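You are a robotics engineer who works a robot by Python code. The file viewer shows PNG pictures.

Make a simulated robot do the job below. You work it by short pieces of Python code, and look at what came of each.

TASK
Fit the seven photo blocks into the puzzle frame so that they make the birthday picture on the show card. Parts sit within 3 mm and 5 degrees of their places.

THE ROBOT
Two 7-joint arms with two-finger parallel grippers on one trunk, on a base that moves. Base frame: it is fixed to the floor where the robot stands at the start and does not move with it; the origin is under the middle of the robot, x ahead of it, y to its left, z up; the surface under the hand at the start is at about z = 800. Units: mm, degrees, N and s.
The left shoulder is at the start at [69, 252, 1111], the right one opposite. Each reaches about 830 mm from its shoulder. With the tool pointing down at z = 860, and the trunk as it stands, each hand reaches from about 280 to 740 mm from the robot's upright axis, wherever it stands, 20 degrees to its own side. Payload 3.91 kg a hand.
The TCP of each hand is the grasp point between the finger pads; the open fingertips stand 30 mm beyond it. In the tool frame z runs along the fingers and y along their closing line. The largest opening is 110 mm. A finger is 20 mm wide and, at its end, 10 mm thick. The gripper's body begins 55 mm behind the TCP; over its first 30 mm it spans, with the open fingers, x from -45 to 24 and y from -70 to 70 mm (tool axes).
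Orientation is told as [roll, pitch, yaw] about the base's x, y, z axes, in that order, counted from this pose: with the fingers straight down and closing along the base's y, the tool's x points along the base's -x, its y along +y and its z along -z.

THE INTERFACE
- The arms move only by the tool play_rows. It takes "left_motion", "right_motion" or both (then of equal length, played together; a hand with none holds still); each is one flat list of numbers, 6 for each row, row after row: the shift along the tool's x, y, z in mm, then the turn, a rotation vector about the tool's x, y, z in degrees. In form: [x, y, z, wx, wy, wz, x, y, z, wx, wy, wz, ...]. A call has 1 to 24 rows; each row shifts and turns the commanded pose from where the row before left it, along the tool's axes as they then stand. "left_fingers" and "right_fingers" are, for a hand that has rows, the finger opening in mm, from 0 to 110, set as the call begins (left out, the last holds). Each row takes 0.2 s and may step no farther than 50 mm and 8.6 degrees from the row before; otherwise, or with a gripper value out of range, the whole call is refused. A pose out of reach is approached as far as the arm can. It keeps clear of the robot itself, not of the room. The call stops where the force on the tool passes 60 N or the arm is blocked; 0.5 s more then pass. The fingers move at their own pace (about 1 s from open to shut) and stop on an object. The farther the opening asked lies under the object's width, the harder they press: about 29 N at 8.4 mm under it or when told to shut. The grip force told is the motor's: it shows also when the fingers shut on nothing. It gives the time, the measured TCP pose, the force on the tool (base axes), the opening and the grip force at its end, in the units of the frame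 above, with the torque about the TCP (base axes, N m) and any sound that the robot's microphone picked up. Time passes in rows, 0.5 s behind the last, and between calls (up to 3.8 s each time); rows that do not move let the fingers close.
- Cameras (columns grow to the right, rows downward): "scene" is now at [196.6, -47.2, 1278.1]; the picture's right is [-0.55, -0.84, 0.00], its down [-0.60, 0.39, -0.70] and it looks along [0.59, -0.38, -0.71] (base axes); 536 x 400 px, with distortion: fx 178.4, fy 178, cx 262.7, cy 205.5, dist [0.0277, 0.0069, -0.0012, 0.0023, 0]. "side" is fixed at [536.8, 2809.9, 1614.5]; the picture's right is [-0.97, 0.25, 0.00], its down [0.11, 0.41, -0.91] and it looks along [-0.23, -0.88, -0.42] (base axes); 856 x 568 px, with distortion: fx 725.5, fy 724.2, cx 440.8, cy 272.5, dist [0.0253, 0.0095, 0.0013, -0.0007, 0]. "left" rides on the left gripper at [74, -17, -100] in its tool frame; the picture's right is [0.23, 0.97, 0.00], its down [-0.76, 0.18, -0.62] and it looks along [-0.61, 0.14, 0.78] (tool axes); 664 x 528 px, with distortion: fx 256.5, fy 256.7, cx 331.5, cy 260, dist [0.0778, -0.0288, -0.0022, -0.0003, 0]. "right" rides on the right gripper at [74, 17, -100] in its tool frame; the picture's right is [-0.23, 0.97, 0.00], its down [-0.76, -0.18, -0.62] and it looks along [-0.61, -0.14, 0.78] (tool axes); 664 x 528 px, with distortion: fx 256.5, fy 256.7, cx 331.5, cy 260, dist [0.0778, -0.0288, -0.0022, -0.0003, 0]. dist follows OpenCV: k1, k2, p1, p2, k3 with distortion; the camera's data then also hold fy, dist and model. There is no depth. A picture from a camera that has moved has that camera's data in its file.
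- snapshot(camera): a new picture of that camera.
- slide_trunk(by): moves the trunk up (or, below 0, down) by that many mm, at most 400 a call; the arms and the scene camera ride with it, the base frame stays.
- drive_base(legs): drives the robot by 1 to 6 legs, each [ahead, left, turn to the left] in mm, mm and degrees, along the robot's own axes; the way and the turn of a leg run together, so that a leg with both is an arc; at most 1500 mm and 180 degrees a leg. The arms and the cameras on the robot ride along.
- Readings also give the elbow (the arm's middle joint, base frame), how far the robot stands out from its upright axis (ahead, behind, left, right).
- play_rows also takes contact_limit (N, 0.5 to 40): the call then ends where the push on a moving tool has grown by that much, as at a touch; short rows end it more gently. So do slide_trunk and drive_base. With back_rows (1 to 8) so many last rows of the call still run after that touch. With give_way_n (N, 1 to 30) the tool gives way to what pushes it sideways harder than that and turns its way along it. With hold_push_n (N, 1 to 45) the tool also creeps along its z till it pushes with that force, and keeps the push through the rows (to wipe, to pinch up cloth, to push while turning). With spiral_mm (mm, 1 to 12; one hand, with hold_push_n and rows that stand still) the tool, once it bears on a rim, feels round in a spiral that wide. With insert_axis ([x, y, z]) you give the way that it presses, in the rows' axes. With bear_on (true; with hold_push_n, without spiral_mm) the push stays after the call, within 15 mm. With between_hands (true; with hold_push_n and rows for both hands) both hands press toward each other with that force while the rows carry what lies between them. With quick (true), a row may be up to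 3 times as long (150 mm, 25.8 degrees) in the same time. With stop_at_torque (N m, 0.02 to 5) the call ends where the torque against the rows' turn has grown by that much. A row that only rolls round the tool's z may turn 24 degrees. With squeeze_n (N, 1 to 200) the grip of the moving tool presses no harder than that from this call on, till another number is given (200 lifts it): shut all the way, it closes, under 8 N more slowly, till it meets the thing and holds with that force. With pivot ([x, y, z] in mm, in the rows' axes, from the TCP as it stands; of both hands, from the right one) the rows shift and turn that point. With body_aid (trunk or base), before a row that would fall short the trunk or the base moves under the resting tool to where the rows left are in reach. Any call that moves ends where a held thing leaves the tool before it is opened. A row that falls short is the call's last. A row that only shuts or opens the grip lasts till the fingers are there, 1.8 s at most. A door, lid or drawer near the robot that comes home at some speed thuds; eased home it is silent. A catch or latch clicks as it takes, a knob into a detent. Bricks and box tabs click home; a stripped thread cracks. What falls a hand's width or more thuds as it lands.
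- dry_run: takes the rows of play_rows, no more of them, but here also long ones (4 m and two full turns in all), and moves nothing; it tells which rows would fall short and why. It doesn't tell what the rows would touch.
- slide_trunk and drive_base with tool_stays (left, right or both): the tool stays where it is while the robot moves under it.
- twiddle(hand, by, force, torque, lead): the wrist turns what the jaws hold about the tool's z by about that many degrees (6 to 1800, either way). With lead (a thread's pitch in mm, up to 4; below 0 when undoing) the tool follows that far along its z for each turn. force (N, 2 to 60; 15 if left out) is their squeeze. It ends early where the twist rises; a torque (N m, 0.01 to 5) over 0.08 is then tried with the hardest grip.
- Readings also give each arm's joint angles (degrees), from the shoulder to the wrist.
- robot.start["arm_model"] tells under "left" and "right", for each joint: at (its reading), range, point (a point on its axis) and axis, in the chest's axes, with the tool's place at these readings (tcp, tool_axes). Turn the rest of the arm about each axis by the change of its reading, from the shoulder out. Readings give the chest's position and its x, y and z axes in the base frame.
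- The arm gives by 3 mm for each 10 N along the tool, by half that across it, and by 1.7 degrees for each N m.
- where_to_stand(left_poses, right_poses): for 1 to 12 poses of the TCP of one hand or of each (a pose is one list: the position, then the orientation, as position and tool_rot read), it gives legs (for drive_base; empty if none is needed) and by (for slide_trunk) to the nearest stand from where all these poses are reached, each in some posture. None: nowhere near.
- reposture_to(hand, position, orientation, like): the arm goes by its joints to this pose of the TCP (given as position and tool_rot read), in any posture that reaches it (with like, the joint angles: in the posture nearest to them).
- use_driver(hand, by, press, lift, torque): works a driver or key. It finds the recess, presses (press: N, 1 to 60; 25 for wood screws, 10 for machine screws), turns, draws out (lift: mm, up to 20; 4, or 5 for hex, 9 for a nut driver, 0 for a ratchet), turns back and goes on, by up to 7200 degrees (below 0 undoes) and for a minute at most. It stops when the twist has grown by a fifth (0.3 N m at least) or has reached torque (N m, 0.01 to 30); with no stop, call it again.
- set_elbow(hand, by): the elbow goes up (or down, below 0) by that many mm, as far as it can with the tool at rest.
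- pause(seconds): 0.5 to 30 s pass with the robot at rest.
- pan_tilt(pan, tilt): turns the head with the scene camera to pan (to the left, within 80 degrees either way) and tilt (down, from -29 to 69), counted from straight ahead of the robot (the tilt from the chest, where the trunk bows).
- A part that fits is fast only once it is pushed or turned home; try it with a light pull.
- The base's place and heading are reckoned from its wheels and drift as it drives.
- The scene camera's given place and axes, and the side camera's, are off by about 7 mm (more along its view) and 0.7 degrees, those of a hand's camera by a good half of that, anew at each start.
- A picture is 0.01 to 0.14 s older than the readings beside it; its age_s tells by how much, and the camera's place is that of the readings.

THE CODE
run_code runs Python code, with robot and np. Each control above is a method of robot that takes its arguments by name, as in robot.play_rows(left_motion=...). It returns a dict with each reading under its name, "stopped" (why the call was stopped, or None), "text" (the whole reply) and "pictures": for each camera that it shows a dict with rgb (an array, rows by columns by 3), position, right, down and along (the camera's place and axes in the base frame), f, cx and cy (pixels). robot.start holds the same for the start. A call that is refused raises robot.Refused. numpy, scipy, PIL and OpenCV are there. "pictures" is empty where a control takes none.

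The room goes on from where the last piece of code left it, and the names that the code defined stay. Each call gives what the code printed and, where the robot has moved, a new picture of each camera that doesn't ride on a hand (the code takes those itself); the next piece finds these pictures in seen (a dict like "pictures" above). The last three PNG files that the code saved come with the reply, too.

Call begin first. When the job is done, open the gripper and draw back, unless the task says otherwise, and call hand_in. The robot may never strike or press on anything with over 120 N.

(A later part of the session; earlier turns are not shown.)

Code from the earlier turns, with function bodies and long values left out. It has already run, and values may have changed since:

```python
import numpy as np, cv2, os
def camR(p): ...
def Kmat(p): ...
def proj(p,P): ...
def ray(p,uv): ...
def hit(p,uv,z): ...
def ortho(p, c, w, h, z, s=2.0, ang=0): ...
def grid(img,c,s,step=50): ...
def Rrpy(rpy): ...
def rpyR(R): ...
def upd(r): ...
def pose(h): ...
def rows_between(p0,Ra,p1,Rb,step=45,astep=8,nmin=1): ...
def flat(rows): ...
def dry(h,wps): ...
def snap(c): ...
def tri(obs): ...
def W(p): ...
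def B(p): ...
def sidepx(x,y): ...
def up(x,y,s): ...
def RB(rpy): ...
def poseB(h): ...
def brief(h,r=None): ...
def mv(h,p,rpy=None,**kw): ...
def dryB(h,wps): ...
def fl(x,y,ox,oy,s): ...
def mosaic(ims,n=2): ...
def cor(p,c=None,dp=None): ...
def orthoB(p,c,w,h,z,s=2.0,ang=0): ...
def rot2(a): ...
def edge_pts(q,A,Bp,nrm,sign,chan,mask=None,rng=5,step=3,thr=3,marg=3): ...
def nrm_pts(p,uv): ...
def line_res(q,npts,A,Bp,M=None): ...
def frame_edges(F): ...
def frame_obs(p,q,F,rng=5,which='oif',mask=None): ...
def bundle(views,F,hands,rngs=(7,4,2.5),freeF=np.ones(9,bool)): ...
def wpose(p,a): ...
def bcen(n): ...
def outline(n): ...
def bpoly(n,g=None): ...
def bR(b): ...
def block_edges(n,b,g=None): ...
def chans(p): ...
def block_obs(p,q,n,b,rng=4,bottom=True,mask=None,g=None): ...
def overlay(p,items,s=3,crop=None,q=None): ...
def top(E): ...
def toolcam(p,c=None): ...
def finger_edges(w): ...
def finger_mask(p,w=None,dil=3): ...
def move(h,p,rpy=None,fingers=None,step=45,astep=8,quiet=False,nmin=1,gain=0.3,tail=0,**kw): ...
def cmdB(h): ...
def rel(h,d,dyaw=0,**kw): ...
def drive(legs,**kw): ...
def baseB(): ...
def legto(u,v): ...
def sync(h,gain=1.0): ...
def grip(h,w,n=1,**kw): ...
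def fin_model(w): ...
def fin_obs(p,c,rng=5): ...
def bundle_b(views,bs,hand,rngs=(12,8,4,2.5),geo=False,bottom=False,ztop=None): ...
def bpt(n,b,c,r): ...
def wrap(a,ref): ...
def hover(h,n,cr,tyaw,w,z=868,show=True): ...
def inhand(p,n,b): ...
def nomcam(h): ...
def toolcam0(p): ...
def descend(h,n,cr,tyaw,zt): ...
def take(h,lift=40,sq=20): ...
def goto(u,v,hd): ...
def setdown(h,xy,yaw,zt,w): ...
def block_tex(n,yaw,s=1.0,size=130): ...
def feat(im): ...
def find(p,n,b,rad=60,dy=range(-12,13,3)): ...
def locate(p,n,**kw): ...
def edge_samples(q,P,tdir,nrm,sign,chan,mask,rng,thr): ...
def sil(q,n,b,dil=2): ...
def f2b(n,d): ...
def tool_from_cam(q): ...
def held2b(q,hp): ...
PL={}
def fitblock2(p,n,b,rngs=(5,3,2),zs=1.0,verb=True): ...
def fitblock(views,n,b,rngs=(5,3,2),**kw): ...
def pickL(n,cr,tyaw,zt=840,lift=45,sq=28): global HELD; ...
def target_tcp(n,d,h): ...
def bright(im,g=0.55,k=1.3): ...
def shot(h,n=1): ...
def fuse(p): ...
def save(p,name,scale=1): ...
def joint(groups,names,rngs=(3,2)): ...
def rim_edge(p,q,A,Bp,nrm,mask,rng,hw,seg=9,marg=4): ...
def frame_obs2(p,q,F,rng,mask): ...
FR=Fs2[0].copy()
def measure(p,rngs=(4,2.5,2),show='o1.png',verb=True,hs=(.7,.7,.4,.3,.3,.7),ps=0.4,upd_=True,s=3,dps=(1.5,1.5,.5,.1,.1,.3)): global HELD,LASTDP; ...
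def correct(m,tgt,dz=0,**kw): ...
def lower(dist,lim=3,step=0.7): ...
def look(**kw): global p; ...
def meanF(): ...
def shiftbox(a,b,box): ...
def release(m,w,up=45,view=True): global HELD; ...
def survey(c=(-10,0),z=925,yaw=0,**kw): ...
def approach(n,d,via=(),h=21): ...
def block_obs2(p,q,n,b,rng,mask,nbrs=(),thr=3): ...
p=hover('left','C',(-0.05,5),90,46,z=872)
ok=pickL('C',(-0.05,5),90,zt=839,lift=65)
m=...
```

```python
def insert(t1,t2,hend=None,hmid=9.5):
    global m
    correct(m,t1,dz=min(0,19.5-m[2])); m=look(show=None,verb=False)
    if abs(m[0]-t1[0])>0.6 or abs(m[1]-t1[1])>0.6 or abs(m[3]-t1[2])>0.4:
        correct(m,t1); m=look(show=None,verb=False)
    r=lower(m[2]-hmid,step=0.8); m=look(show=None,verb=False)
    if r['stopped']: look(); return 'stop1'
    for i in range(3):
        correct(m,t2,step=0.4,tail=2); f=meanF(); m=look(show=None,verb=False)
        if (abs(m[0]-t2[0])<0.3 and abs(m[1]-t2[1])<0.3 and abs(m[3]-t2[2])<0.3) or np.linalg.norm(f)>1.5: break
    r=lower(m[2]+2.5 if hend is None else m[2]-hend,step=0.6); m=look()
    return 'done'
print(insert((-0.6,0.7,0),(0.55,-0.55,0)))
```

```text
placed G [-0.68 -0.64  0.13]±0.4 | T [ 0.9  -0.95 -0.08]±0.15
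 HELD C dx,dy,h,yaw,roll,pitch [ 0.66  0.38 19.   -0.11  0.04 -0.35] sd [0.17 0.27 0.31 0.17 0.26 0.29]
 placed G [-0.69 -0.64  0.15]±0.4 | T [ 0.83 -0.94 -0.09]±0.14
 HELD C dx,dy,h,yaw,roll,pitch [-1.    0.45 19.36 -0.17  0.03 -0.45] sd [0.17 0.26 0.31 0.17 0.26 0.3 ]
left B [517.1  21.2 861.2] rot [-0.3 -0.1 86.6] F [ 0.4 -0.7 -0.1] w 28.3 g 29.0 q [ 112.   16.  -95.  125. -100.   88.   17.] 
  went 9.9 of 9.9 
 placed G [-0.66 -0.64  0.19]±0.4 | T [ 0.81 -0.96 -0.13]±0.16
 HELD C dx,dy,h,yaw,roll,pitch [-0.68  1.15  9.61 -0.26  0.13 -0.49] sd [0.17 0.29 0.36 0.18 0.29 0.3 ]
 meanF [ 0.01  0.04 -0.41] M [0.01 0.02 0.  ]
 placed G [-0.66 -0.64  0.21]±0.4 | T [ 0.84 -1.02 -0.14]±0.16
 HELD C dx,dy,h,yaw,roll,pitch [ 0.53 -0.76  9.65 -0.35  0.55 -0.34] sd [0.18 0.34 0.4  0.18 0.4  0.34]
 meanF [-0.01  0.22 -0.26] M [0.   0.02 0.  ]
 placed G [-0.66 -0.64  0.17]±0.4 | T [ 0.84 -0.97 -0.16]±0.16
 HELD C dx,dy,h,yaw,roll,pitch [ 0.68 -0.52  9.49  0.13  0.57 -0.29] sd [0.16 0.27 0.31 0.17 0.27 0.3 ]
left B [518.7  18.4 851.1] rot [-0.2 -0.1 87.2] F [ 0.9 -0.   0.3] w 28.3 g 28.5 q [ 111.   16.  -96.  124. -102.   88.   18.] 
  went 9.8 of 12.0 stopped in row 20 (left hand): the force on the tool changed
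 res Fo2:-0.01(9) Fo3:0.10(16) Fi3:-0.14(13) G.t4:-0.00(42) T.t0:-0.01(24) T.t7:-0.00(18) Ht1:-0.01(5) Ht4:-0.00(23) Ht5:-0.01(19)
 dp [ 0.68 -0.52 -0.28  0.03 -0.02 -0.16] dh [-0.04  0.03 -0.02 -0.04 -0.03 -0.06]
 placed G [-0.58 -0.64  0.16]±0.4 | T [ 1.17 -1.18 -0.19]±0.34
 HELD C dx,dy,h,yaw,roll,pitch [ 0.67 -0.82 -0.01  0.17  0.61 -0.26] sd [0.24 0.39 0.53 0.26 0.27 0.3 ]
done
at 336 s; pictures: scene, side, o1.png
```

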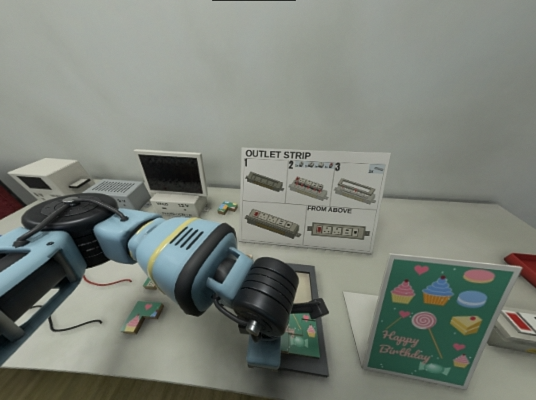

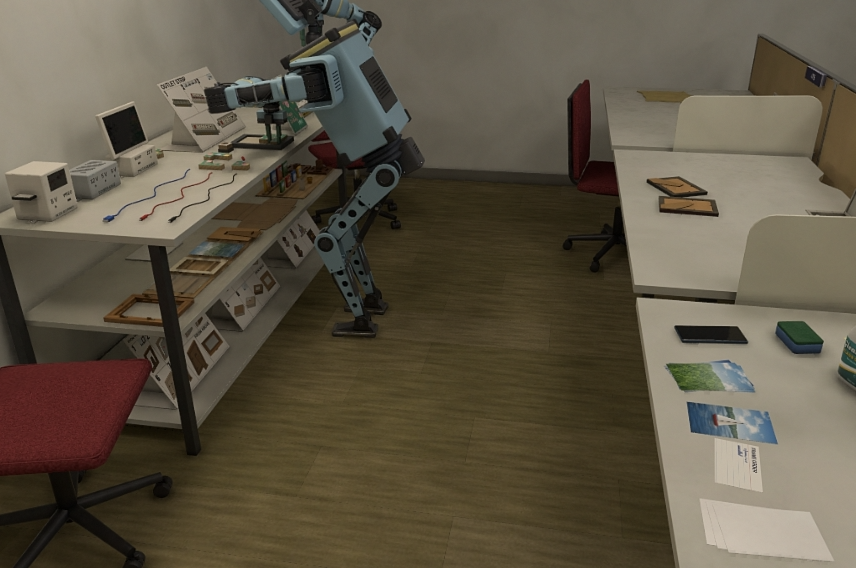

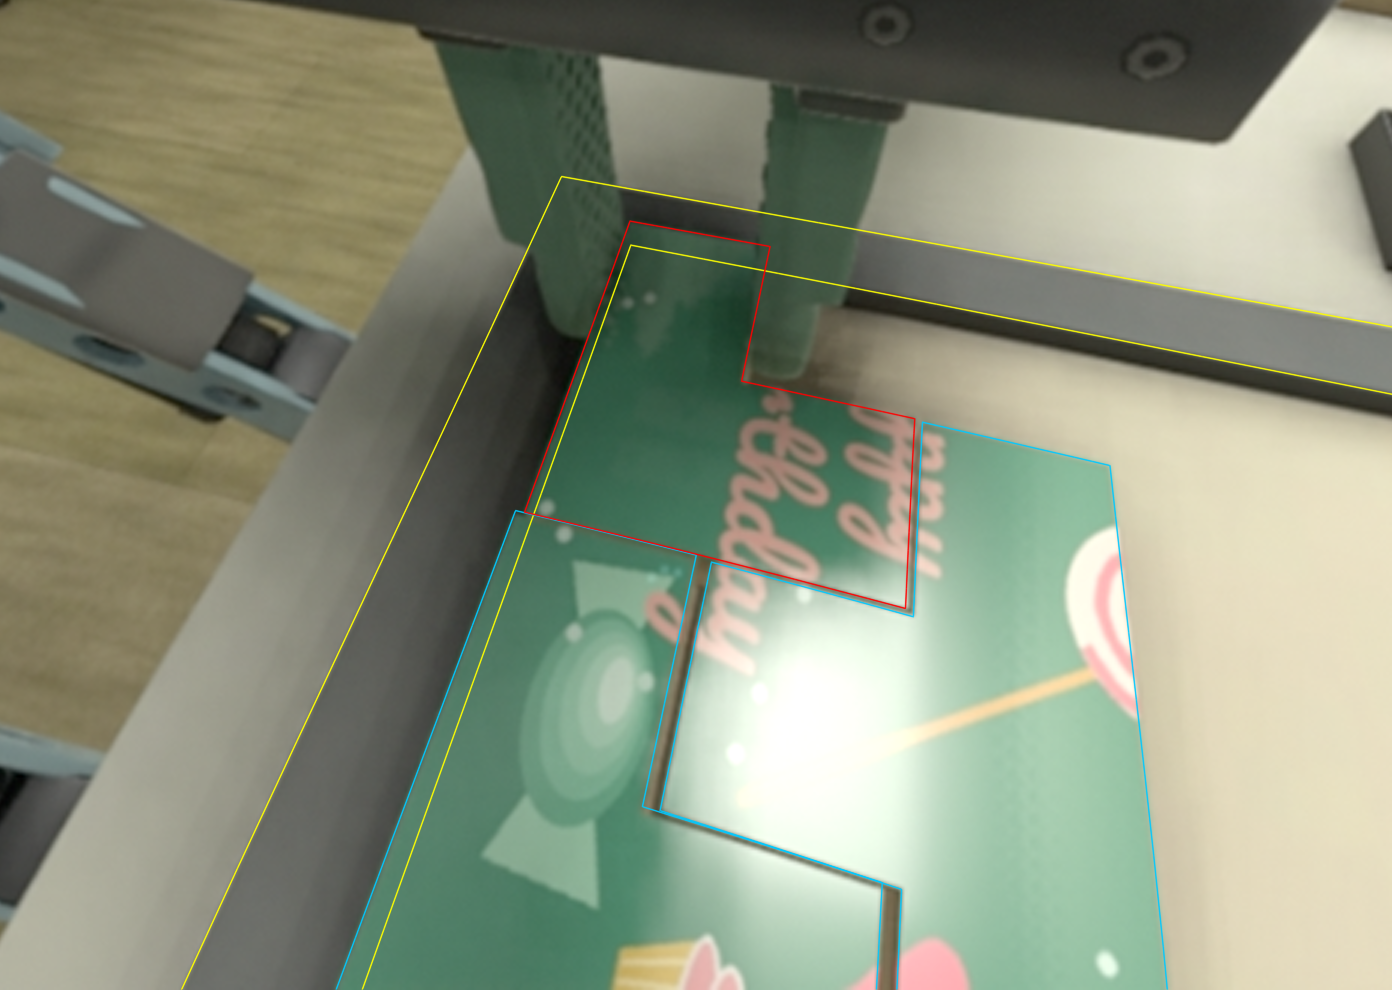

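```python
correct(m,(-0.7,m[1]-0.3,0),dz=0.3,step=0.3,tail=2); f=meanF(); m=look(show=None,verb=False)
if m[0]>-0.45 and np.linalg.norm(f)<1.2:
    correct(m,(-0.75,m[1],m[3]),step=0.3,tail=2); f=meanF(); m=look(show=None,verb=False)
release(m,40); survey((-5,0),925,ps=0.6)
```

```text
meanF [-0.04 -0.19 -0.53] M [0.01 0.   0.02]
 placed G [-0.57 -0.64  0.15]±0.4 | T [ 1.58 -1.32 -0.22]±0.39
 HELD C dx,dy,h,yaw,roll,pitch [-0.23 -0.4   1.39  0.25  0.65 -0.29] sd [0.25 0.41 0.57 0.26 0.27 0.3 ]
 meanF [ 2.62  0.33 -0.07] M [-0.02 -0.11 -0.06]
 placed G [-0.51 -0.64  0.19]±0.4 | T [ 1.51 -1.26 -0.15]±0.36
 HELD C dx,dy,h,yaw,roll,pitch [-0.46 -1.31  1.19  0.18  0.64 -0.26] sd [0.24 0.4  0.54 0.26 0.28 0.3 ]
left B [515.3  17.3 895.1] rot [ 0.1 -0.1 87.1] F [-0.7  0.1  0.5] w 40.2 g 0.1 q [115.  16. -91. 126. -95.  91.  18.] 
 res Fo0:-0.10(16) Fi0:0.05(12) Fo1:0.10(14) Fo2:0.02(3) Fo3:0.05(24) Fi3:0.10(15) G.t3:0.01(7) G.t4:-0.02(46) T.t0:0.02(28) T.t7:-0.01(18) C.t0:-0.02(19) C.t1:0.05(5) C.t4:-0.05(46) C.t5:-0.07(22)
 dp [-0.29 -0.5   0.53  0.01  0.05 -0.11] dh [-0. -0.  0.  0.  0. -0.]
 placed G [-0.77 -0.65  0.21]±0.13 | T [ 0.95 -0.63  0.04]±0.15 | C [-0.86 -0.98 -0.11]±0.11
at 346 s; pictures: scene, side, o1.png
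```

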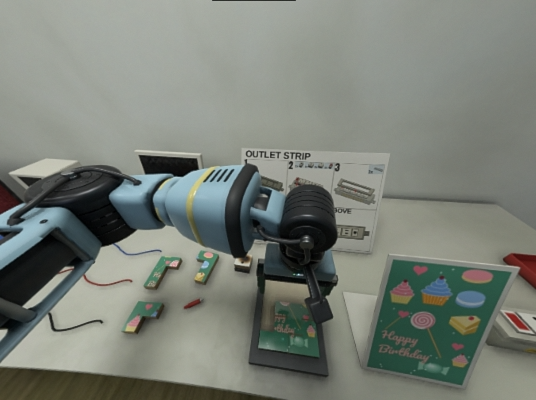

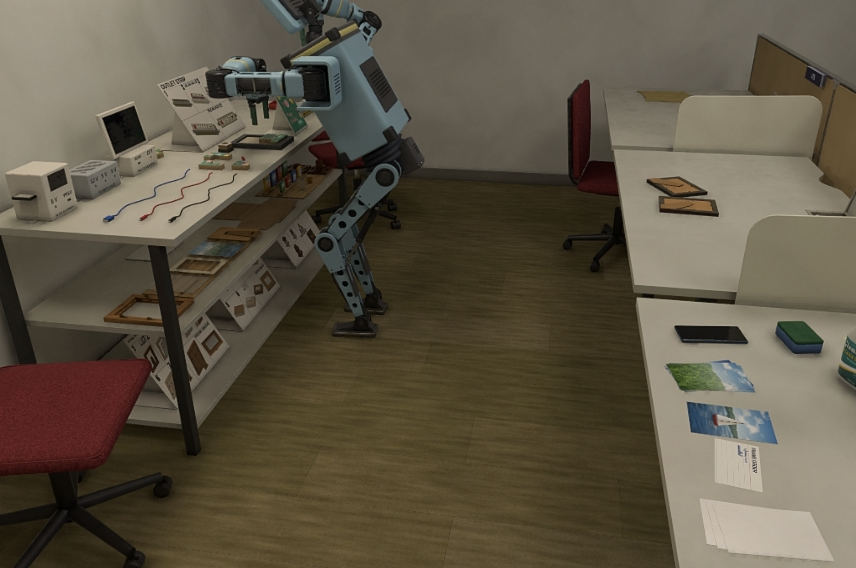

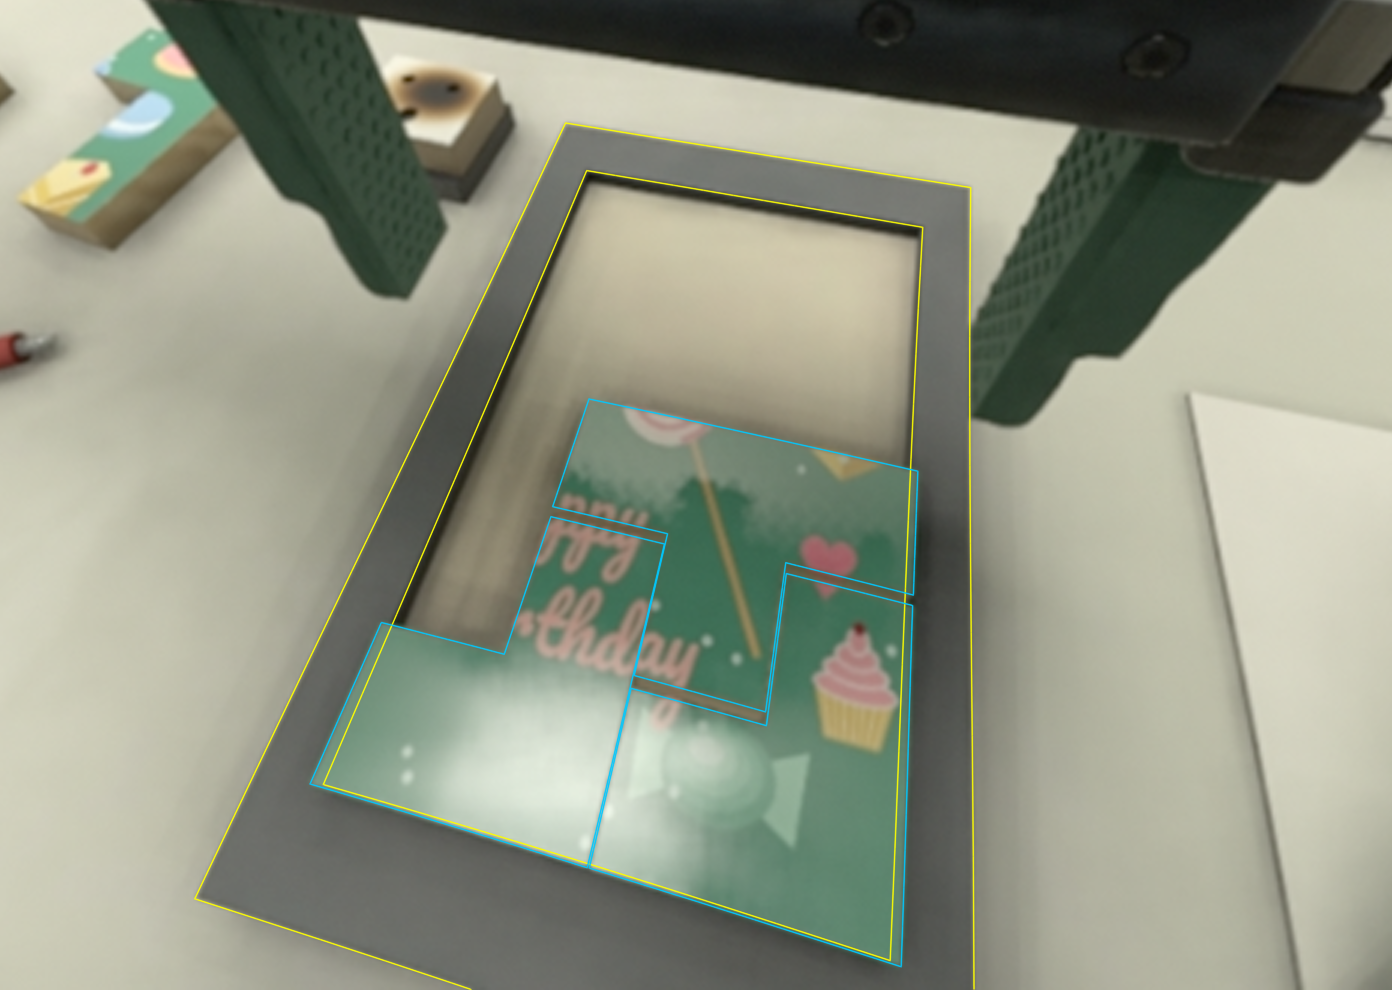

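```python
def look(keep=True,**kw):
    global p
    p=shot('left',4); old={k:v.copy() for k,v in PL.items()}; kw.setdefault('ps',0.15); m=measure(p,**kw)
    if keep: PL.update(old)
    return m
def survey(c=(-5,0),z=925,yaw=0,**kw):
    xy=FR[:2]+rot2(FR[2])@np.array(c,float); kw.setdefault('ps',0.7)
    mv('left',(*xy,z),(0,0,FR[2]+yaw),fingers=110,tail=2,step=30,quiet=True); return look(keep=False,**kw)
mv('left',(680,300,920),(0,0,-2),fingers=80,tail=1,step=40)
p=shot('left'); locate(p,'F',rad=25,dy=range(-4,5,2))
p=hover('left','F',(0.5,2.03),0,78,z=872)
ok=pickL('F',(0.5,2.03),0,zt=839.5,lift=60)
if ok: m=approach('F',(2.5,0.4,0),via=[((620,130,900),(0,0,-3))],h=23)
```

```text
left B [680.9 301.  920.5] rot [-0.3  0.1 -2. ] F [-0.2 -0.3 -0.4] w 79.9 g 0.0 q [ 117.   59.  -88.  111.  -90.   91. -129.] 
find F [  0.66 659.48 310.82  -2.22]
F [659.82 311.05 816.65  -1.98] {'t0': (-0.08, 28), 't1': (0.02, 6), 't2': (-0.09, 5), 't3': (-0.01, 22), 't4': (0.01, 6), 't5': (0.01, 71)}
left B [688.7 311.1 870.9] rot [ 0.2  0.1 -1.9] F [-0.2  0.2 -0.3] w 78.2 g 0.0 q [ 112.   59.  -90.  108.  -95.   86. -132.] 
F [660.46 310.02 817.79  -1.96] {'t0': (0.09, 28), 't1': (0.1, 6), 't2': (0.26, 5), 't3': (0.07, 22), 't4': (-0.06, 6), 't5': (0.06, 71)}
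every row is in reach
left B [690.1 308.8 839.7] rot [ 0.2  0.1 -1.9] F [ 0.6 -0.3  1.1] w 78.2 g 0.0 q [ 110.   58.  -92.  107.  -98.   82. -131.] 
F [660.79 311.3  817.05  -1.87] {'t0': (0.04, 28), 't1': (0.11, 6), 't2': (0.22, 5), 't3': (-0.05, 22), 't4': (-0.03, 6), 't5': (0.02, 71)}
grip point in tool [ 0.3  1.8 22.6]
left B [690.2 308.8 839.7] rot [ 0.2  0.1 -1.9] F [ 0.2 -0.1  0.4] w 58.7 g 29.1 q [ 110.   58.  -92.  107.  -98.   82. -131.] 
F [660.38 309.98 817.02  -2.2 ] {'t0': (0.16, 28), 't2': (0.28, 5), 't3': (0.02, 22), 't4': (-0.04, 6), 't5': (-0.0, 48)}
in hand [29.82  0.41 22.67]
left B [688.3 308.8 899.8] rot [ 0.2  0.1 -1.9] F [-1.2  0.1 -0.6] w 58.7 g 28.3 q [ 115.   59.  -88.  109.  -93.   89. -131.] 
left B [609.5  -1.8 876.7] rot [-0.2 -0.3 -2.8] F [ 0.8 -0.2  0.2] w 58.7 g 29.1 q [114.  14. -92. 107. -96.  89. -89.] 
 res Fi0:0.03(6) Fo1:-0.05(17) Fi1:0.17(8) Fo3:-0.01(6) Fi3:0.08(2) T.t0:0.02(23) C.t0:-0.03(8) C.t5:0.04(19) Ht0:0.04(28) Ht2:0.03(5) Ht3:-0.01(22) Ht5:-0.03(48)
 dp [-0.12 -0.45  0.77  0.01 -0.04 -0.1 ] dh [-0.11  0.02 -0.03 -0.45  0.34 -0.06]
 placed G [-0.77 -0.65  0.21]±0.15 | T [ 0.89 -0.63  0.07]±0.15 | C [-0.76 -0.97 -0.06]±0.14
 HELD F dx,dy,h,yaw,roll,pitch [ 2.77  0.22 24.33 -0.07  0.23  0.08] sd [0.24 0.17 0.33 0.17 0.34 0.26]
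at 361 s; pictures: scene, side, o1.png
```

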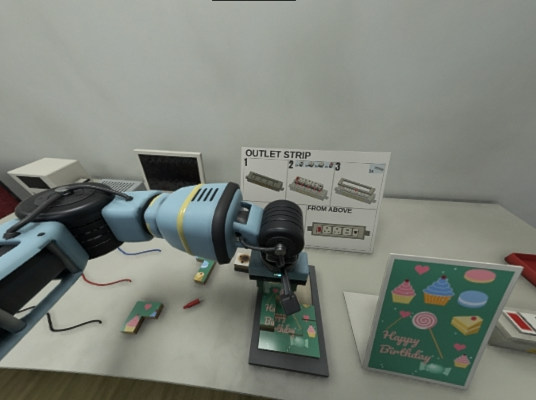

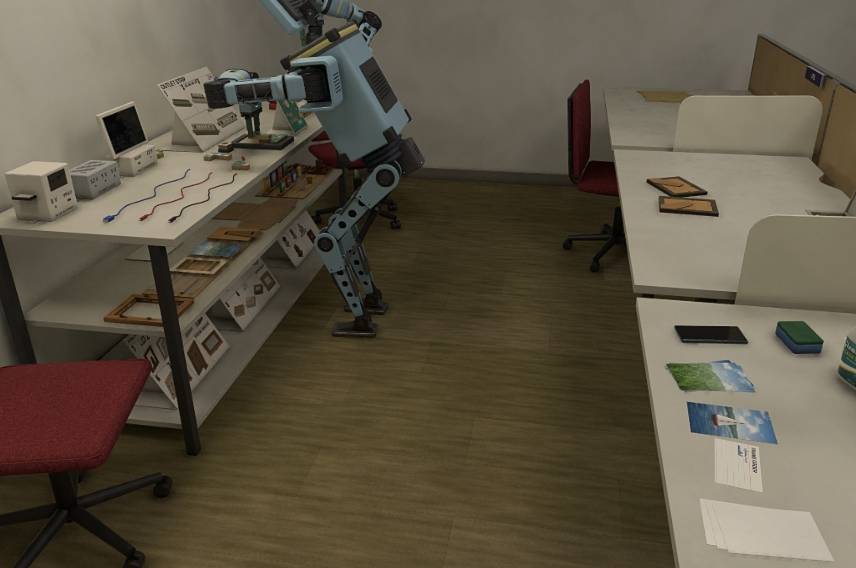

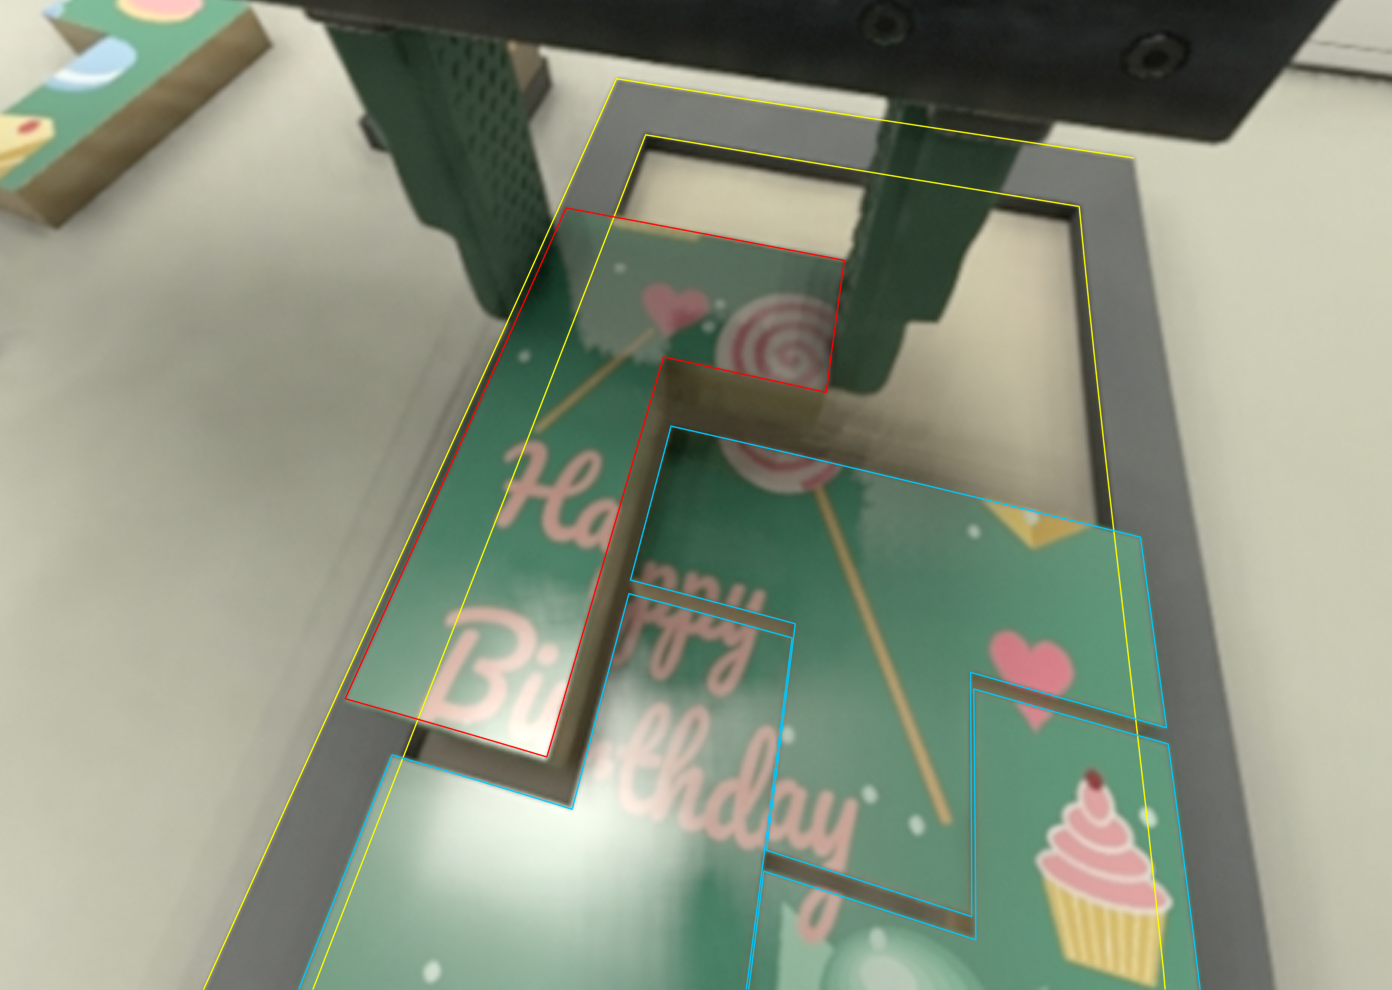

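```python
print(insert((2.5,0.5,0),(2.3,-0.5,0)))
```

```text
placed G [-0.77 -0.65  0.21]±0.15 | T [ 0.91 -0.63  0.  ]±0.15 | C [-0.75 -0.97 -0.05]±0.14
 HELD F dx,dy,h,yaw,roll,pitch [ 2.14  0.59 18.68 -0.04  0.37  0.11] sd [0.21 0.14 0.27 0.15 0.25 0.21]
left B [609.9  -1.  863.7] rot [-0.2 -0.3 -3. ] F [ 0.3  0.7 -0.3] w 58.7 g 29.0 q [112.  14. -93. 107. -98.  88. -89.] 
  went 9.2 of 9.2 
 placed G [-0.77 -0.65  0.21]±0.15 | T [ 0.87 -0.63  0.03]±0.15 | C [-0.75 -0.95  0.05]±0.15
 HELD F dx,dy,h,yaw,roll,pitch [ 3.11  1.28 10.25 -0.01  0.44  0.08] sd [0.25 0.18 0.35 0.18 0.28 0.22]
 meanF [-0.19 -0.04 -0.45] M [0.01 0.02 0.02]
 placed G [-0.77 -0.65  0.21]±0.15 | T [ 0.88 -0.63  0.04]±0.15 | C [-0.76 -0.98 -0.04]±0.14
 HELD F dx,dy,h,yaw,roll,pitch [ 2.15 -0.95  9.99  0.    0.4  -0.05] sd [0.26 0.18 0.37 0.18 0.26 0.24]
 meanF [ 0.13 -0.02 -0.62] M [-0.02  0.01 -0.01]
 placed G [-0.77 -0.65  0.21]±0.15 | T [ 0.88 -0.63  0.01]±0.15 | C [-0.72 -0.96  0.05]±0.15
 HELD F dx,dy,h,yaw,roll,pitch [ 2.06 -1.02 10.03 -0.03  0.42 -0.14] sd [0.26 0.18 0.36 0.18 0.26 0.23]
 meanF [ 0.07  0.21 -0.27] M [0.01 0.01 0.03]
 placed G [-0.77 -0.65  0.21]±0.15 | T [ 0.9  -0.63  0.  ]±0.15 | C [-0.78 -1.   -0.07]±0.13
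 HELD F dx,dy,h,yaw,roll,pitch [ 2.01 -0.05  9.88 -0.04  0.42 -0.12] sd [0.24 0.17 0.35 0.18 0.26 0.22]
left B [609.2  -2.3 852.8] rot [ 0.1  0.  -2.9] F [-1.3 -0.1  0.5] w 58.7 g 28.4 q [112.  14. -93. 106. -99.  87. -89.] 
  went 9.4 of 12.4 stopped in row 21 (left hand): the force on the tool changed
 res Fo1:-0.00(14) Fi1:0.09(8) Fo3:-0.05(11) Fi3:0.00(3) T.t0:0.08(22) C.t0:0.04(19) C.t5:-0.00(18) Ht0:-0.01(28) Ht5:-0.00(48)
 dp [-0.14 -0.1  -0.22 -0.01  0.02 -0.09] dh [-0.06  0.03 -0.02  0.06  0.02 -0.07]
 placed G [-0.77 -0.65  0.21]±0.15 | T [ 0.82 -0.63  0.02]±0.2 | C [-0.74 -0.99  0.02]±0.2
 HELD F dx,dy,h,yaw,roll,pitch [ 2.    0.08 -0.54  0.04  0.49  0.08] sd [0.34 0.18 0.38 0.19 0.28 0.29]
done
at 376 s; pictures: scene, side, o1.png
```

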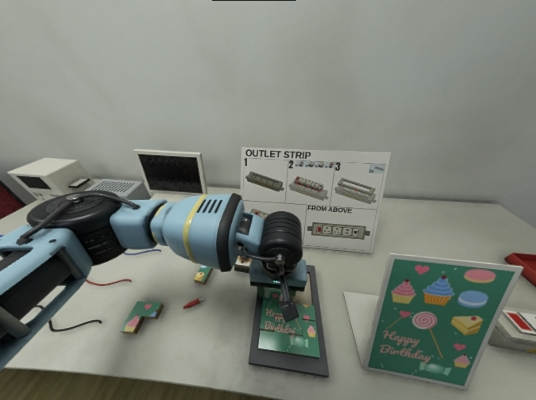

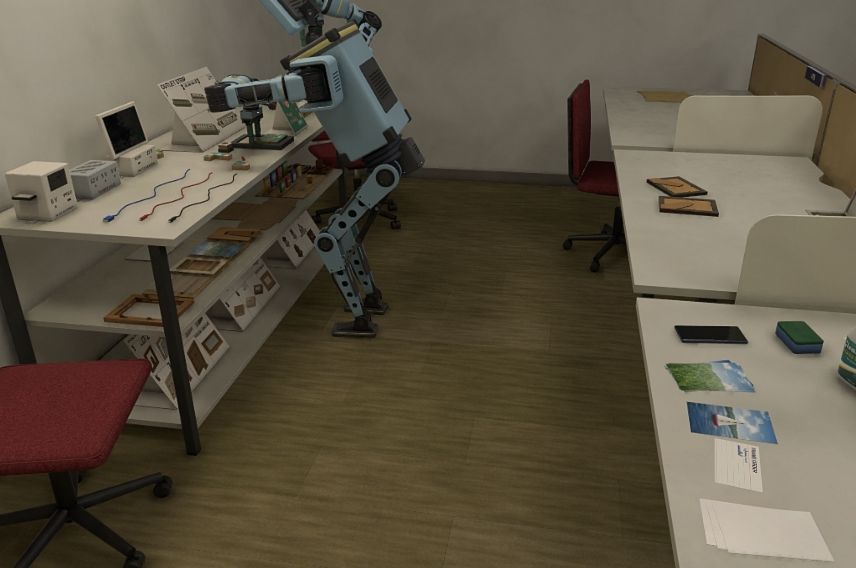

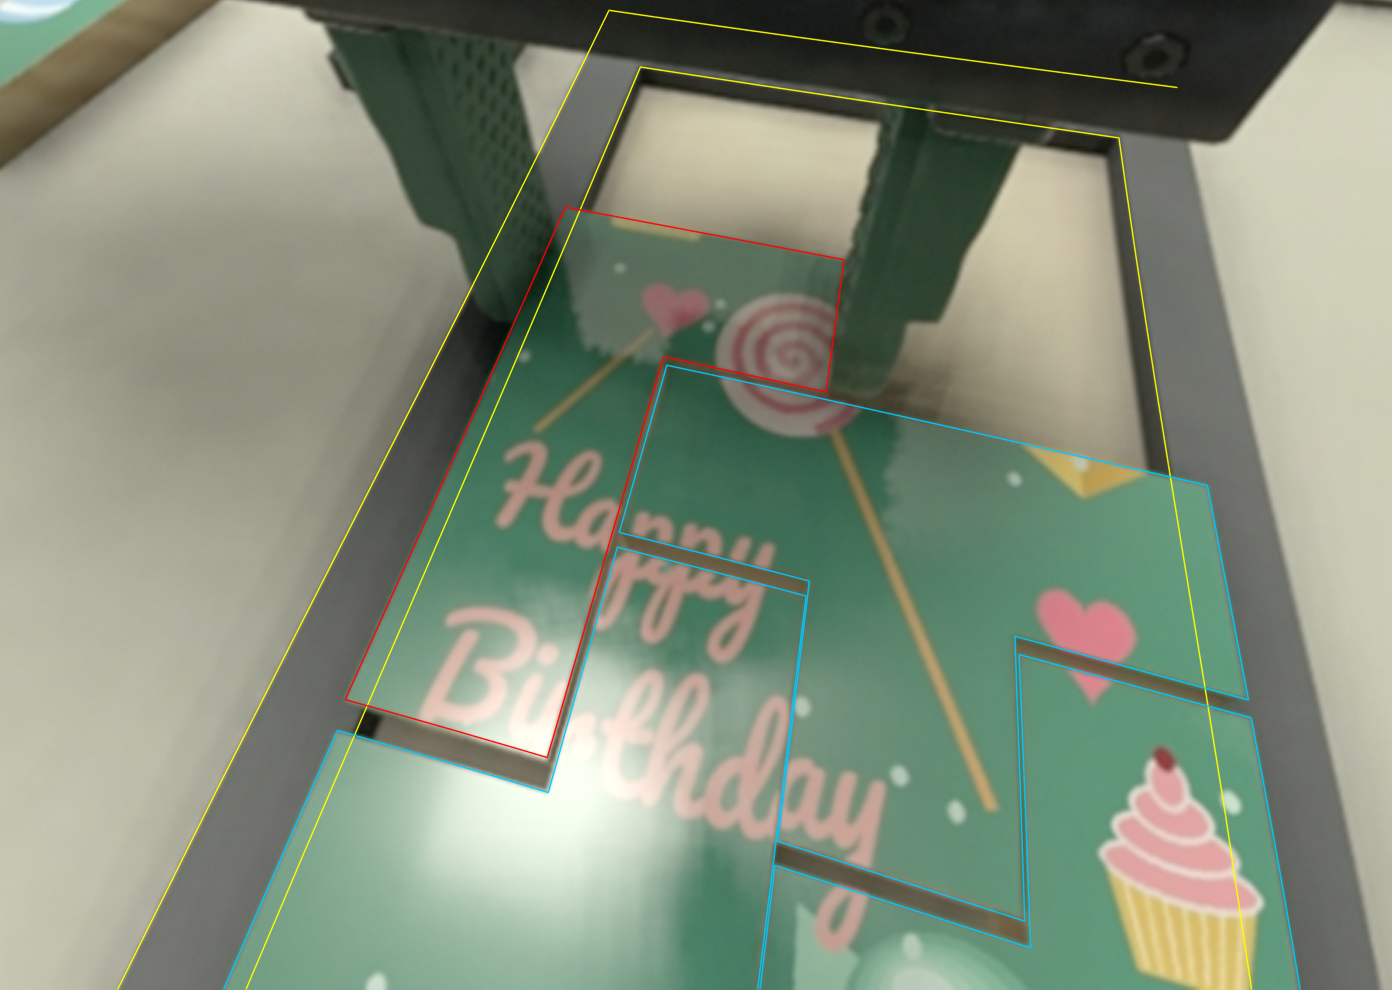

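```python
correct(m,(-0.2,0.3,0),dz=0.3,step=0.3,tail=2); f=meanF(); PL['T'][0]=0.3; m=look(show=None,verb=False,ps=0.7,keep=False)
for i in range(4):
    if f[0]>1.5 or m[0]<-1.2: break
    correct(m,(m[0]-0.5,m[1],m[3]),step=0.25,tail=2); f=meanF(); m=look(show=None,verb=False,ps=0.7,keep=False)
release(m,72); survey()
```

```text
meanF [1.78 0.3  2.67] M [ 0.1  -0.01 -0.01]
 placed G [-0.77 -0.65  0.21]±0.7 | T [ 0.3  -0.63  0.81]±0.7 | C [-0.86 -0.96  0.16]±0.7
 HELD F dx,dy,h,yaw,roll,pitch [ 0.06 -0.08 -0.69 -0.07  0.56  0.08] sd [0.7  0.18 0.38 0.19 0.27 0.29]
left B [606.7  -3.5 895.5] rot [ 0.2  0.  -2.9] F [-0.8 -0.   0.6] w 72.0 g 0.1 q [115.  14. -90. 108. -94.  91. -88.] 
 res Fo0:-0.07(16) Fi0:0.05(12) Fo1:0.00(14) Fo2:-0.05(3) Fo3:-0.00(24) Fi3:0.05(4) G.t3:0.00(7) G.t4:0.00(46) T.t0:-0.03(22) C.t4:0.02(39) C.t5:-0.01(22) F.t0:0.04(28) F.t1:0.00(6) F.t5:-0.00(71)
 dp [ 0.07  0.31 -0.17  0.    0.04  0.03] dh [-0.  0.  0.  0.  0.  0.]
 placed G [-0.7  -0.65  0.29]±0.13 | T [ 0.2  -0.63  0.62]±0.7 | C [-0.82 -0.85  0.09]±0.13 | F [-0.77 -0.34 -0.23]±0.15
at 384 s; pictures: scene, side, o1.png
```

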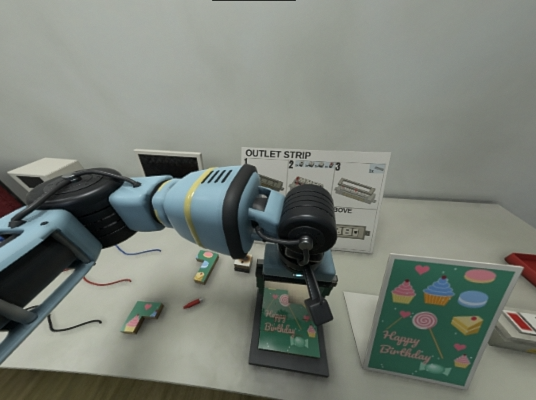

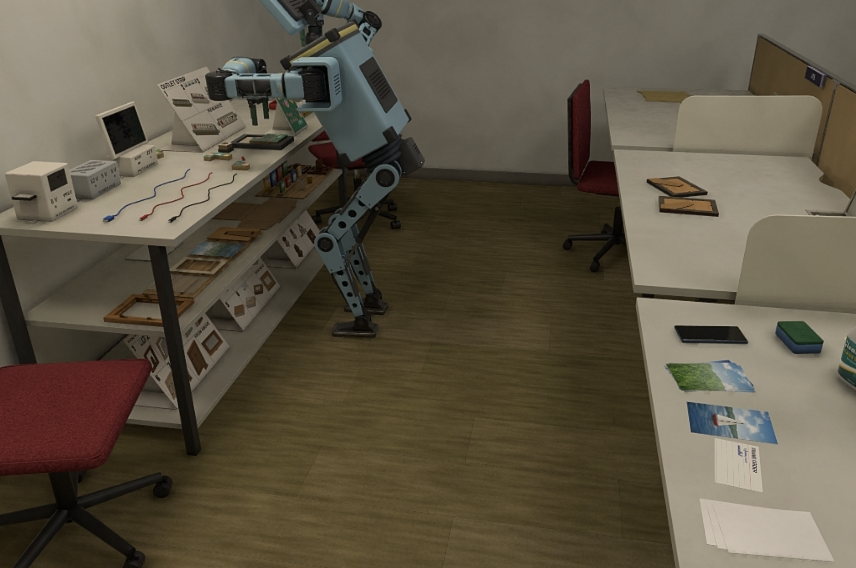

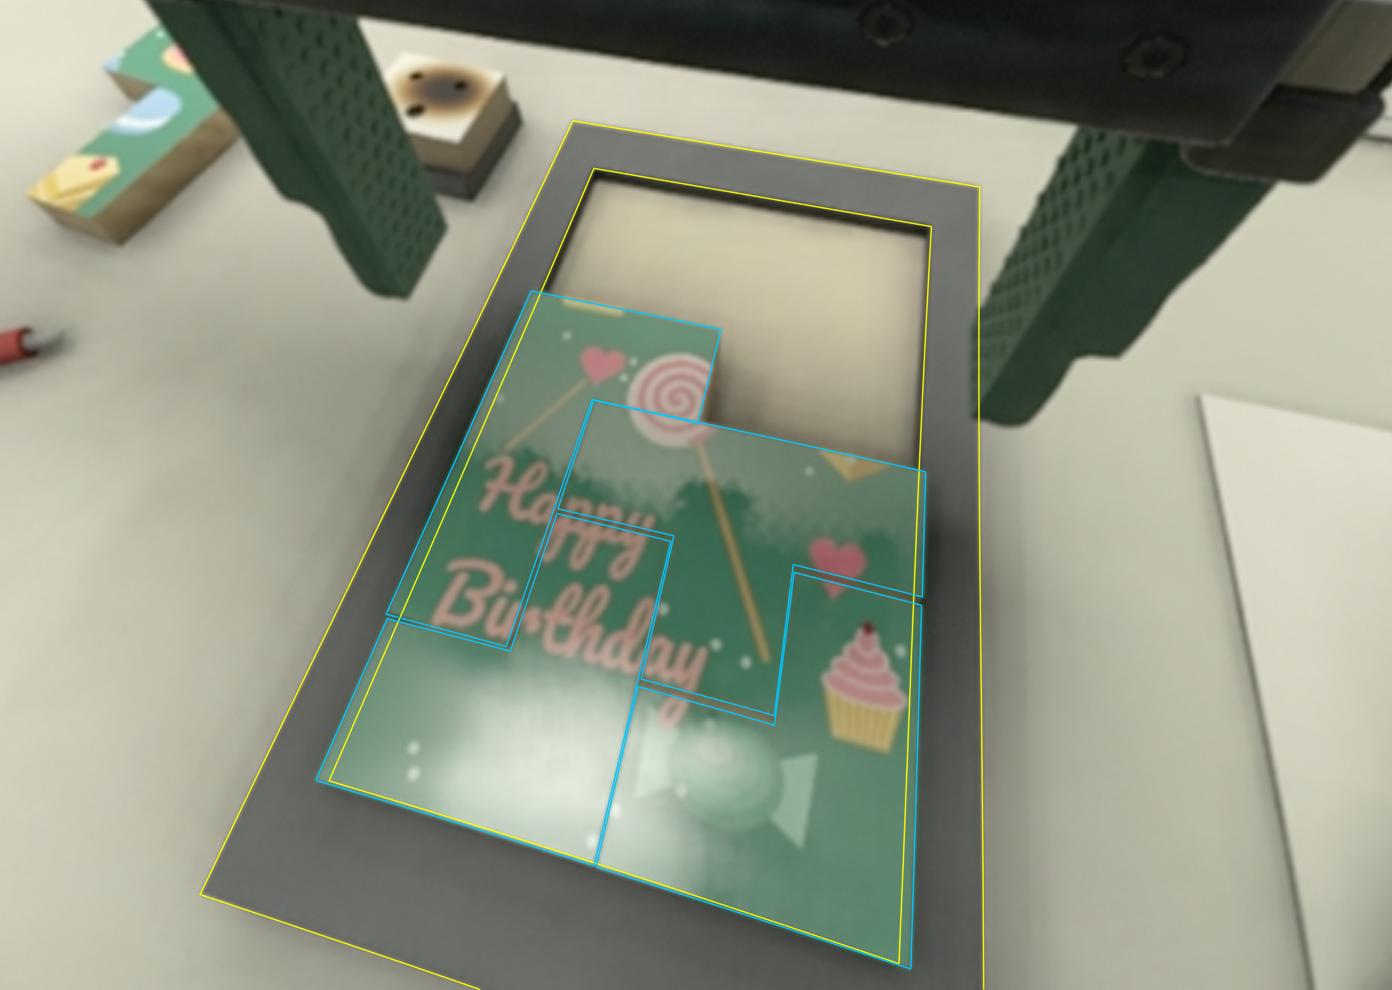

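```python
mv('left',(680,130,1030),(0,-40,0),step=40,tail=2); m1=shot('left',2)
mv('left',(760,300,1000),(0,-45,0),step=40,tail=2); m2=shot('left',2)
save(m1['rgb'][::-1,::-1].copy(),'o1.png',2); save(m2['rgb'][::-1,::-1].copy(),'o2.png',2)
```

```text
left B [ 679.1  131.1 1030. ] rot [ -0.1 -40.   -0.1] F [-1.3 -0.7 -0.5] w 110.1 g 0.0 q [ 132.   38.  -88.  131. -117.   93.  -88.] 
left B [762.2 300.5 999. ] rot [ -0.2 -45.   -0.2] F [-0.3 -1.   0. ] w 110.1 g 0.0 q [ 125.   65.  -91.  123. -126.   70. -115.]
at 387 s; pictures: scene, side, o1.png, o2.png
```

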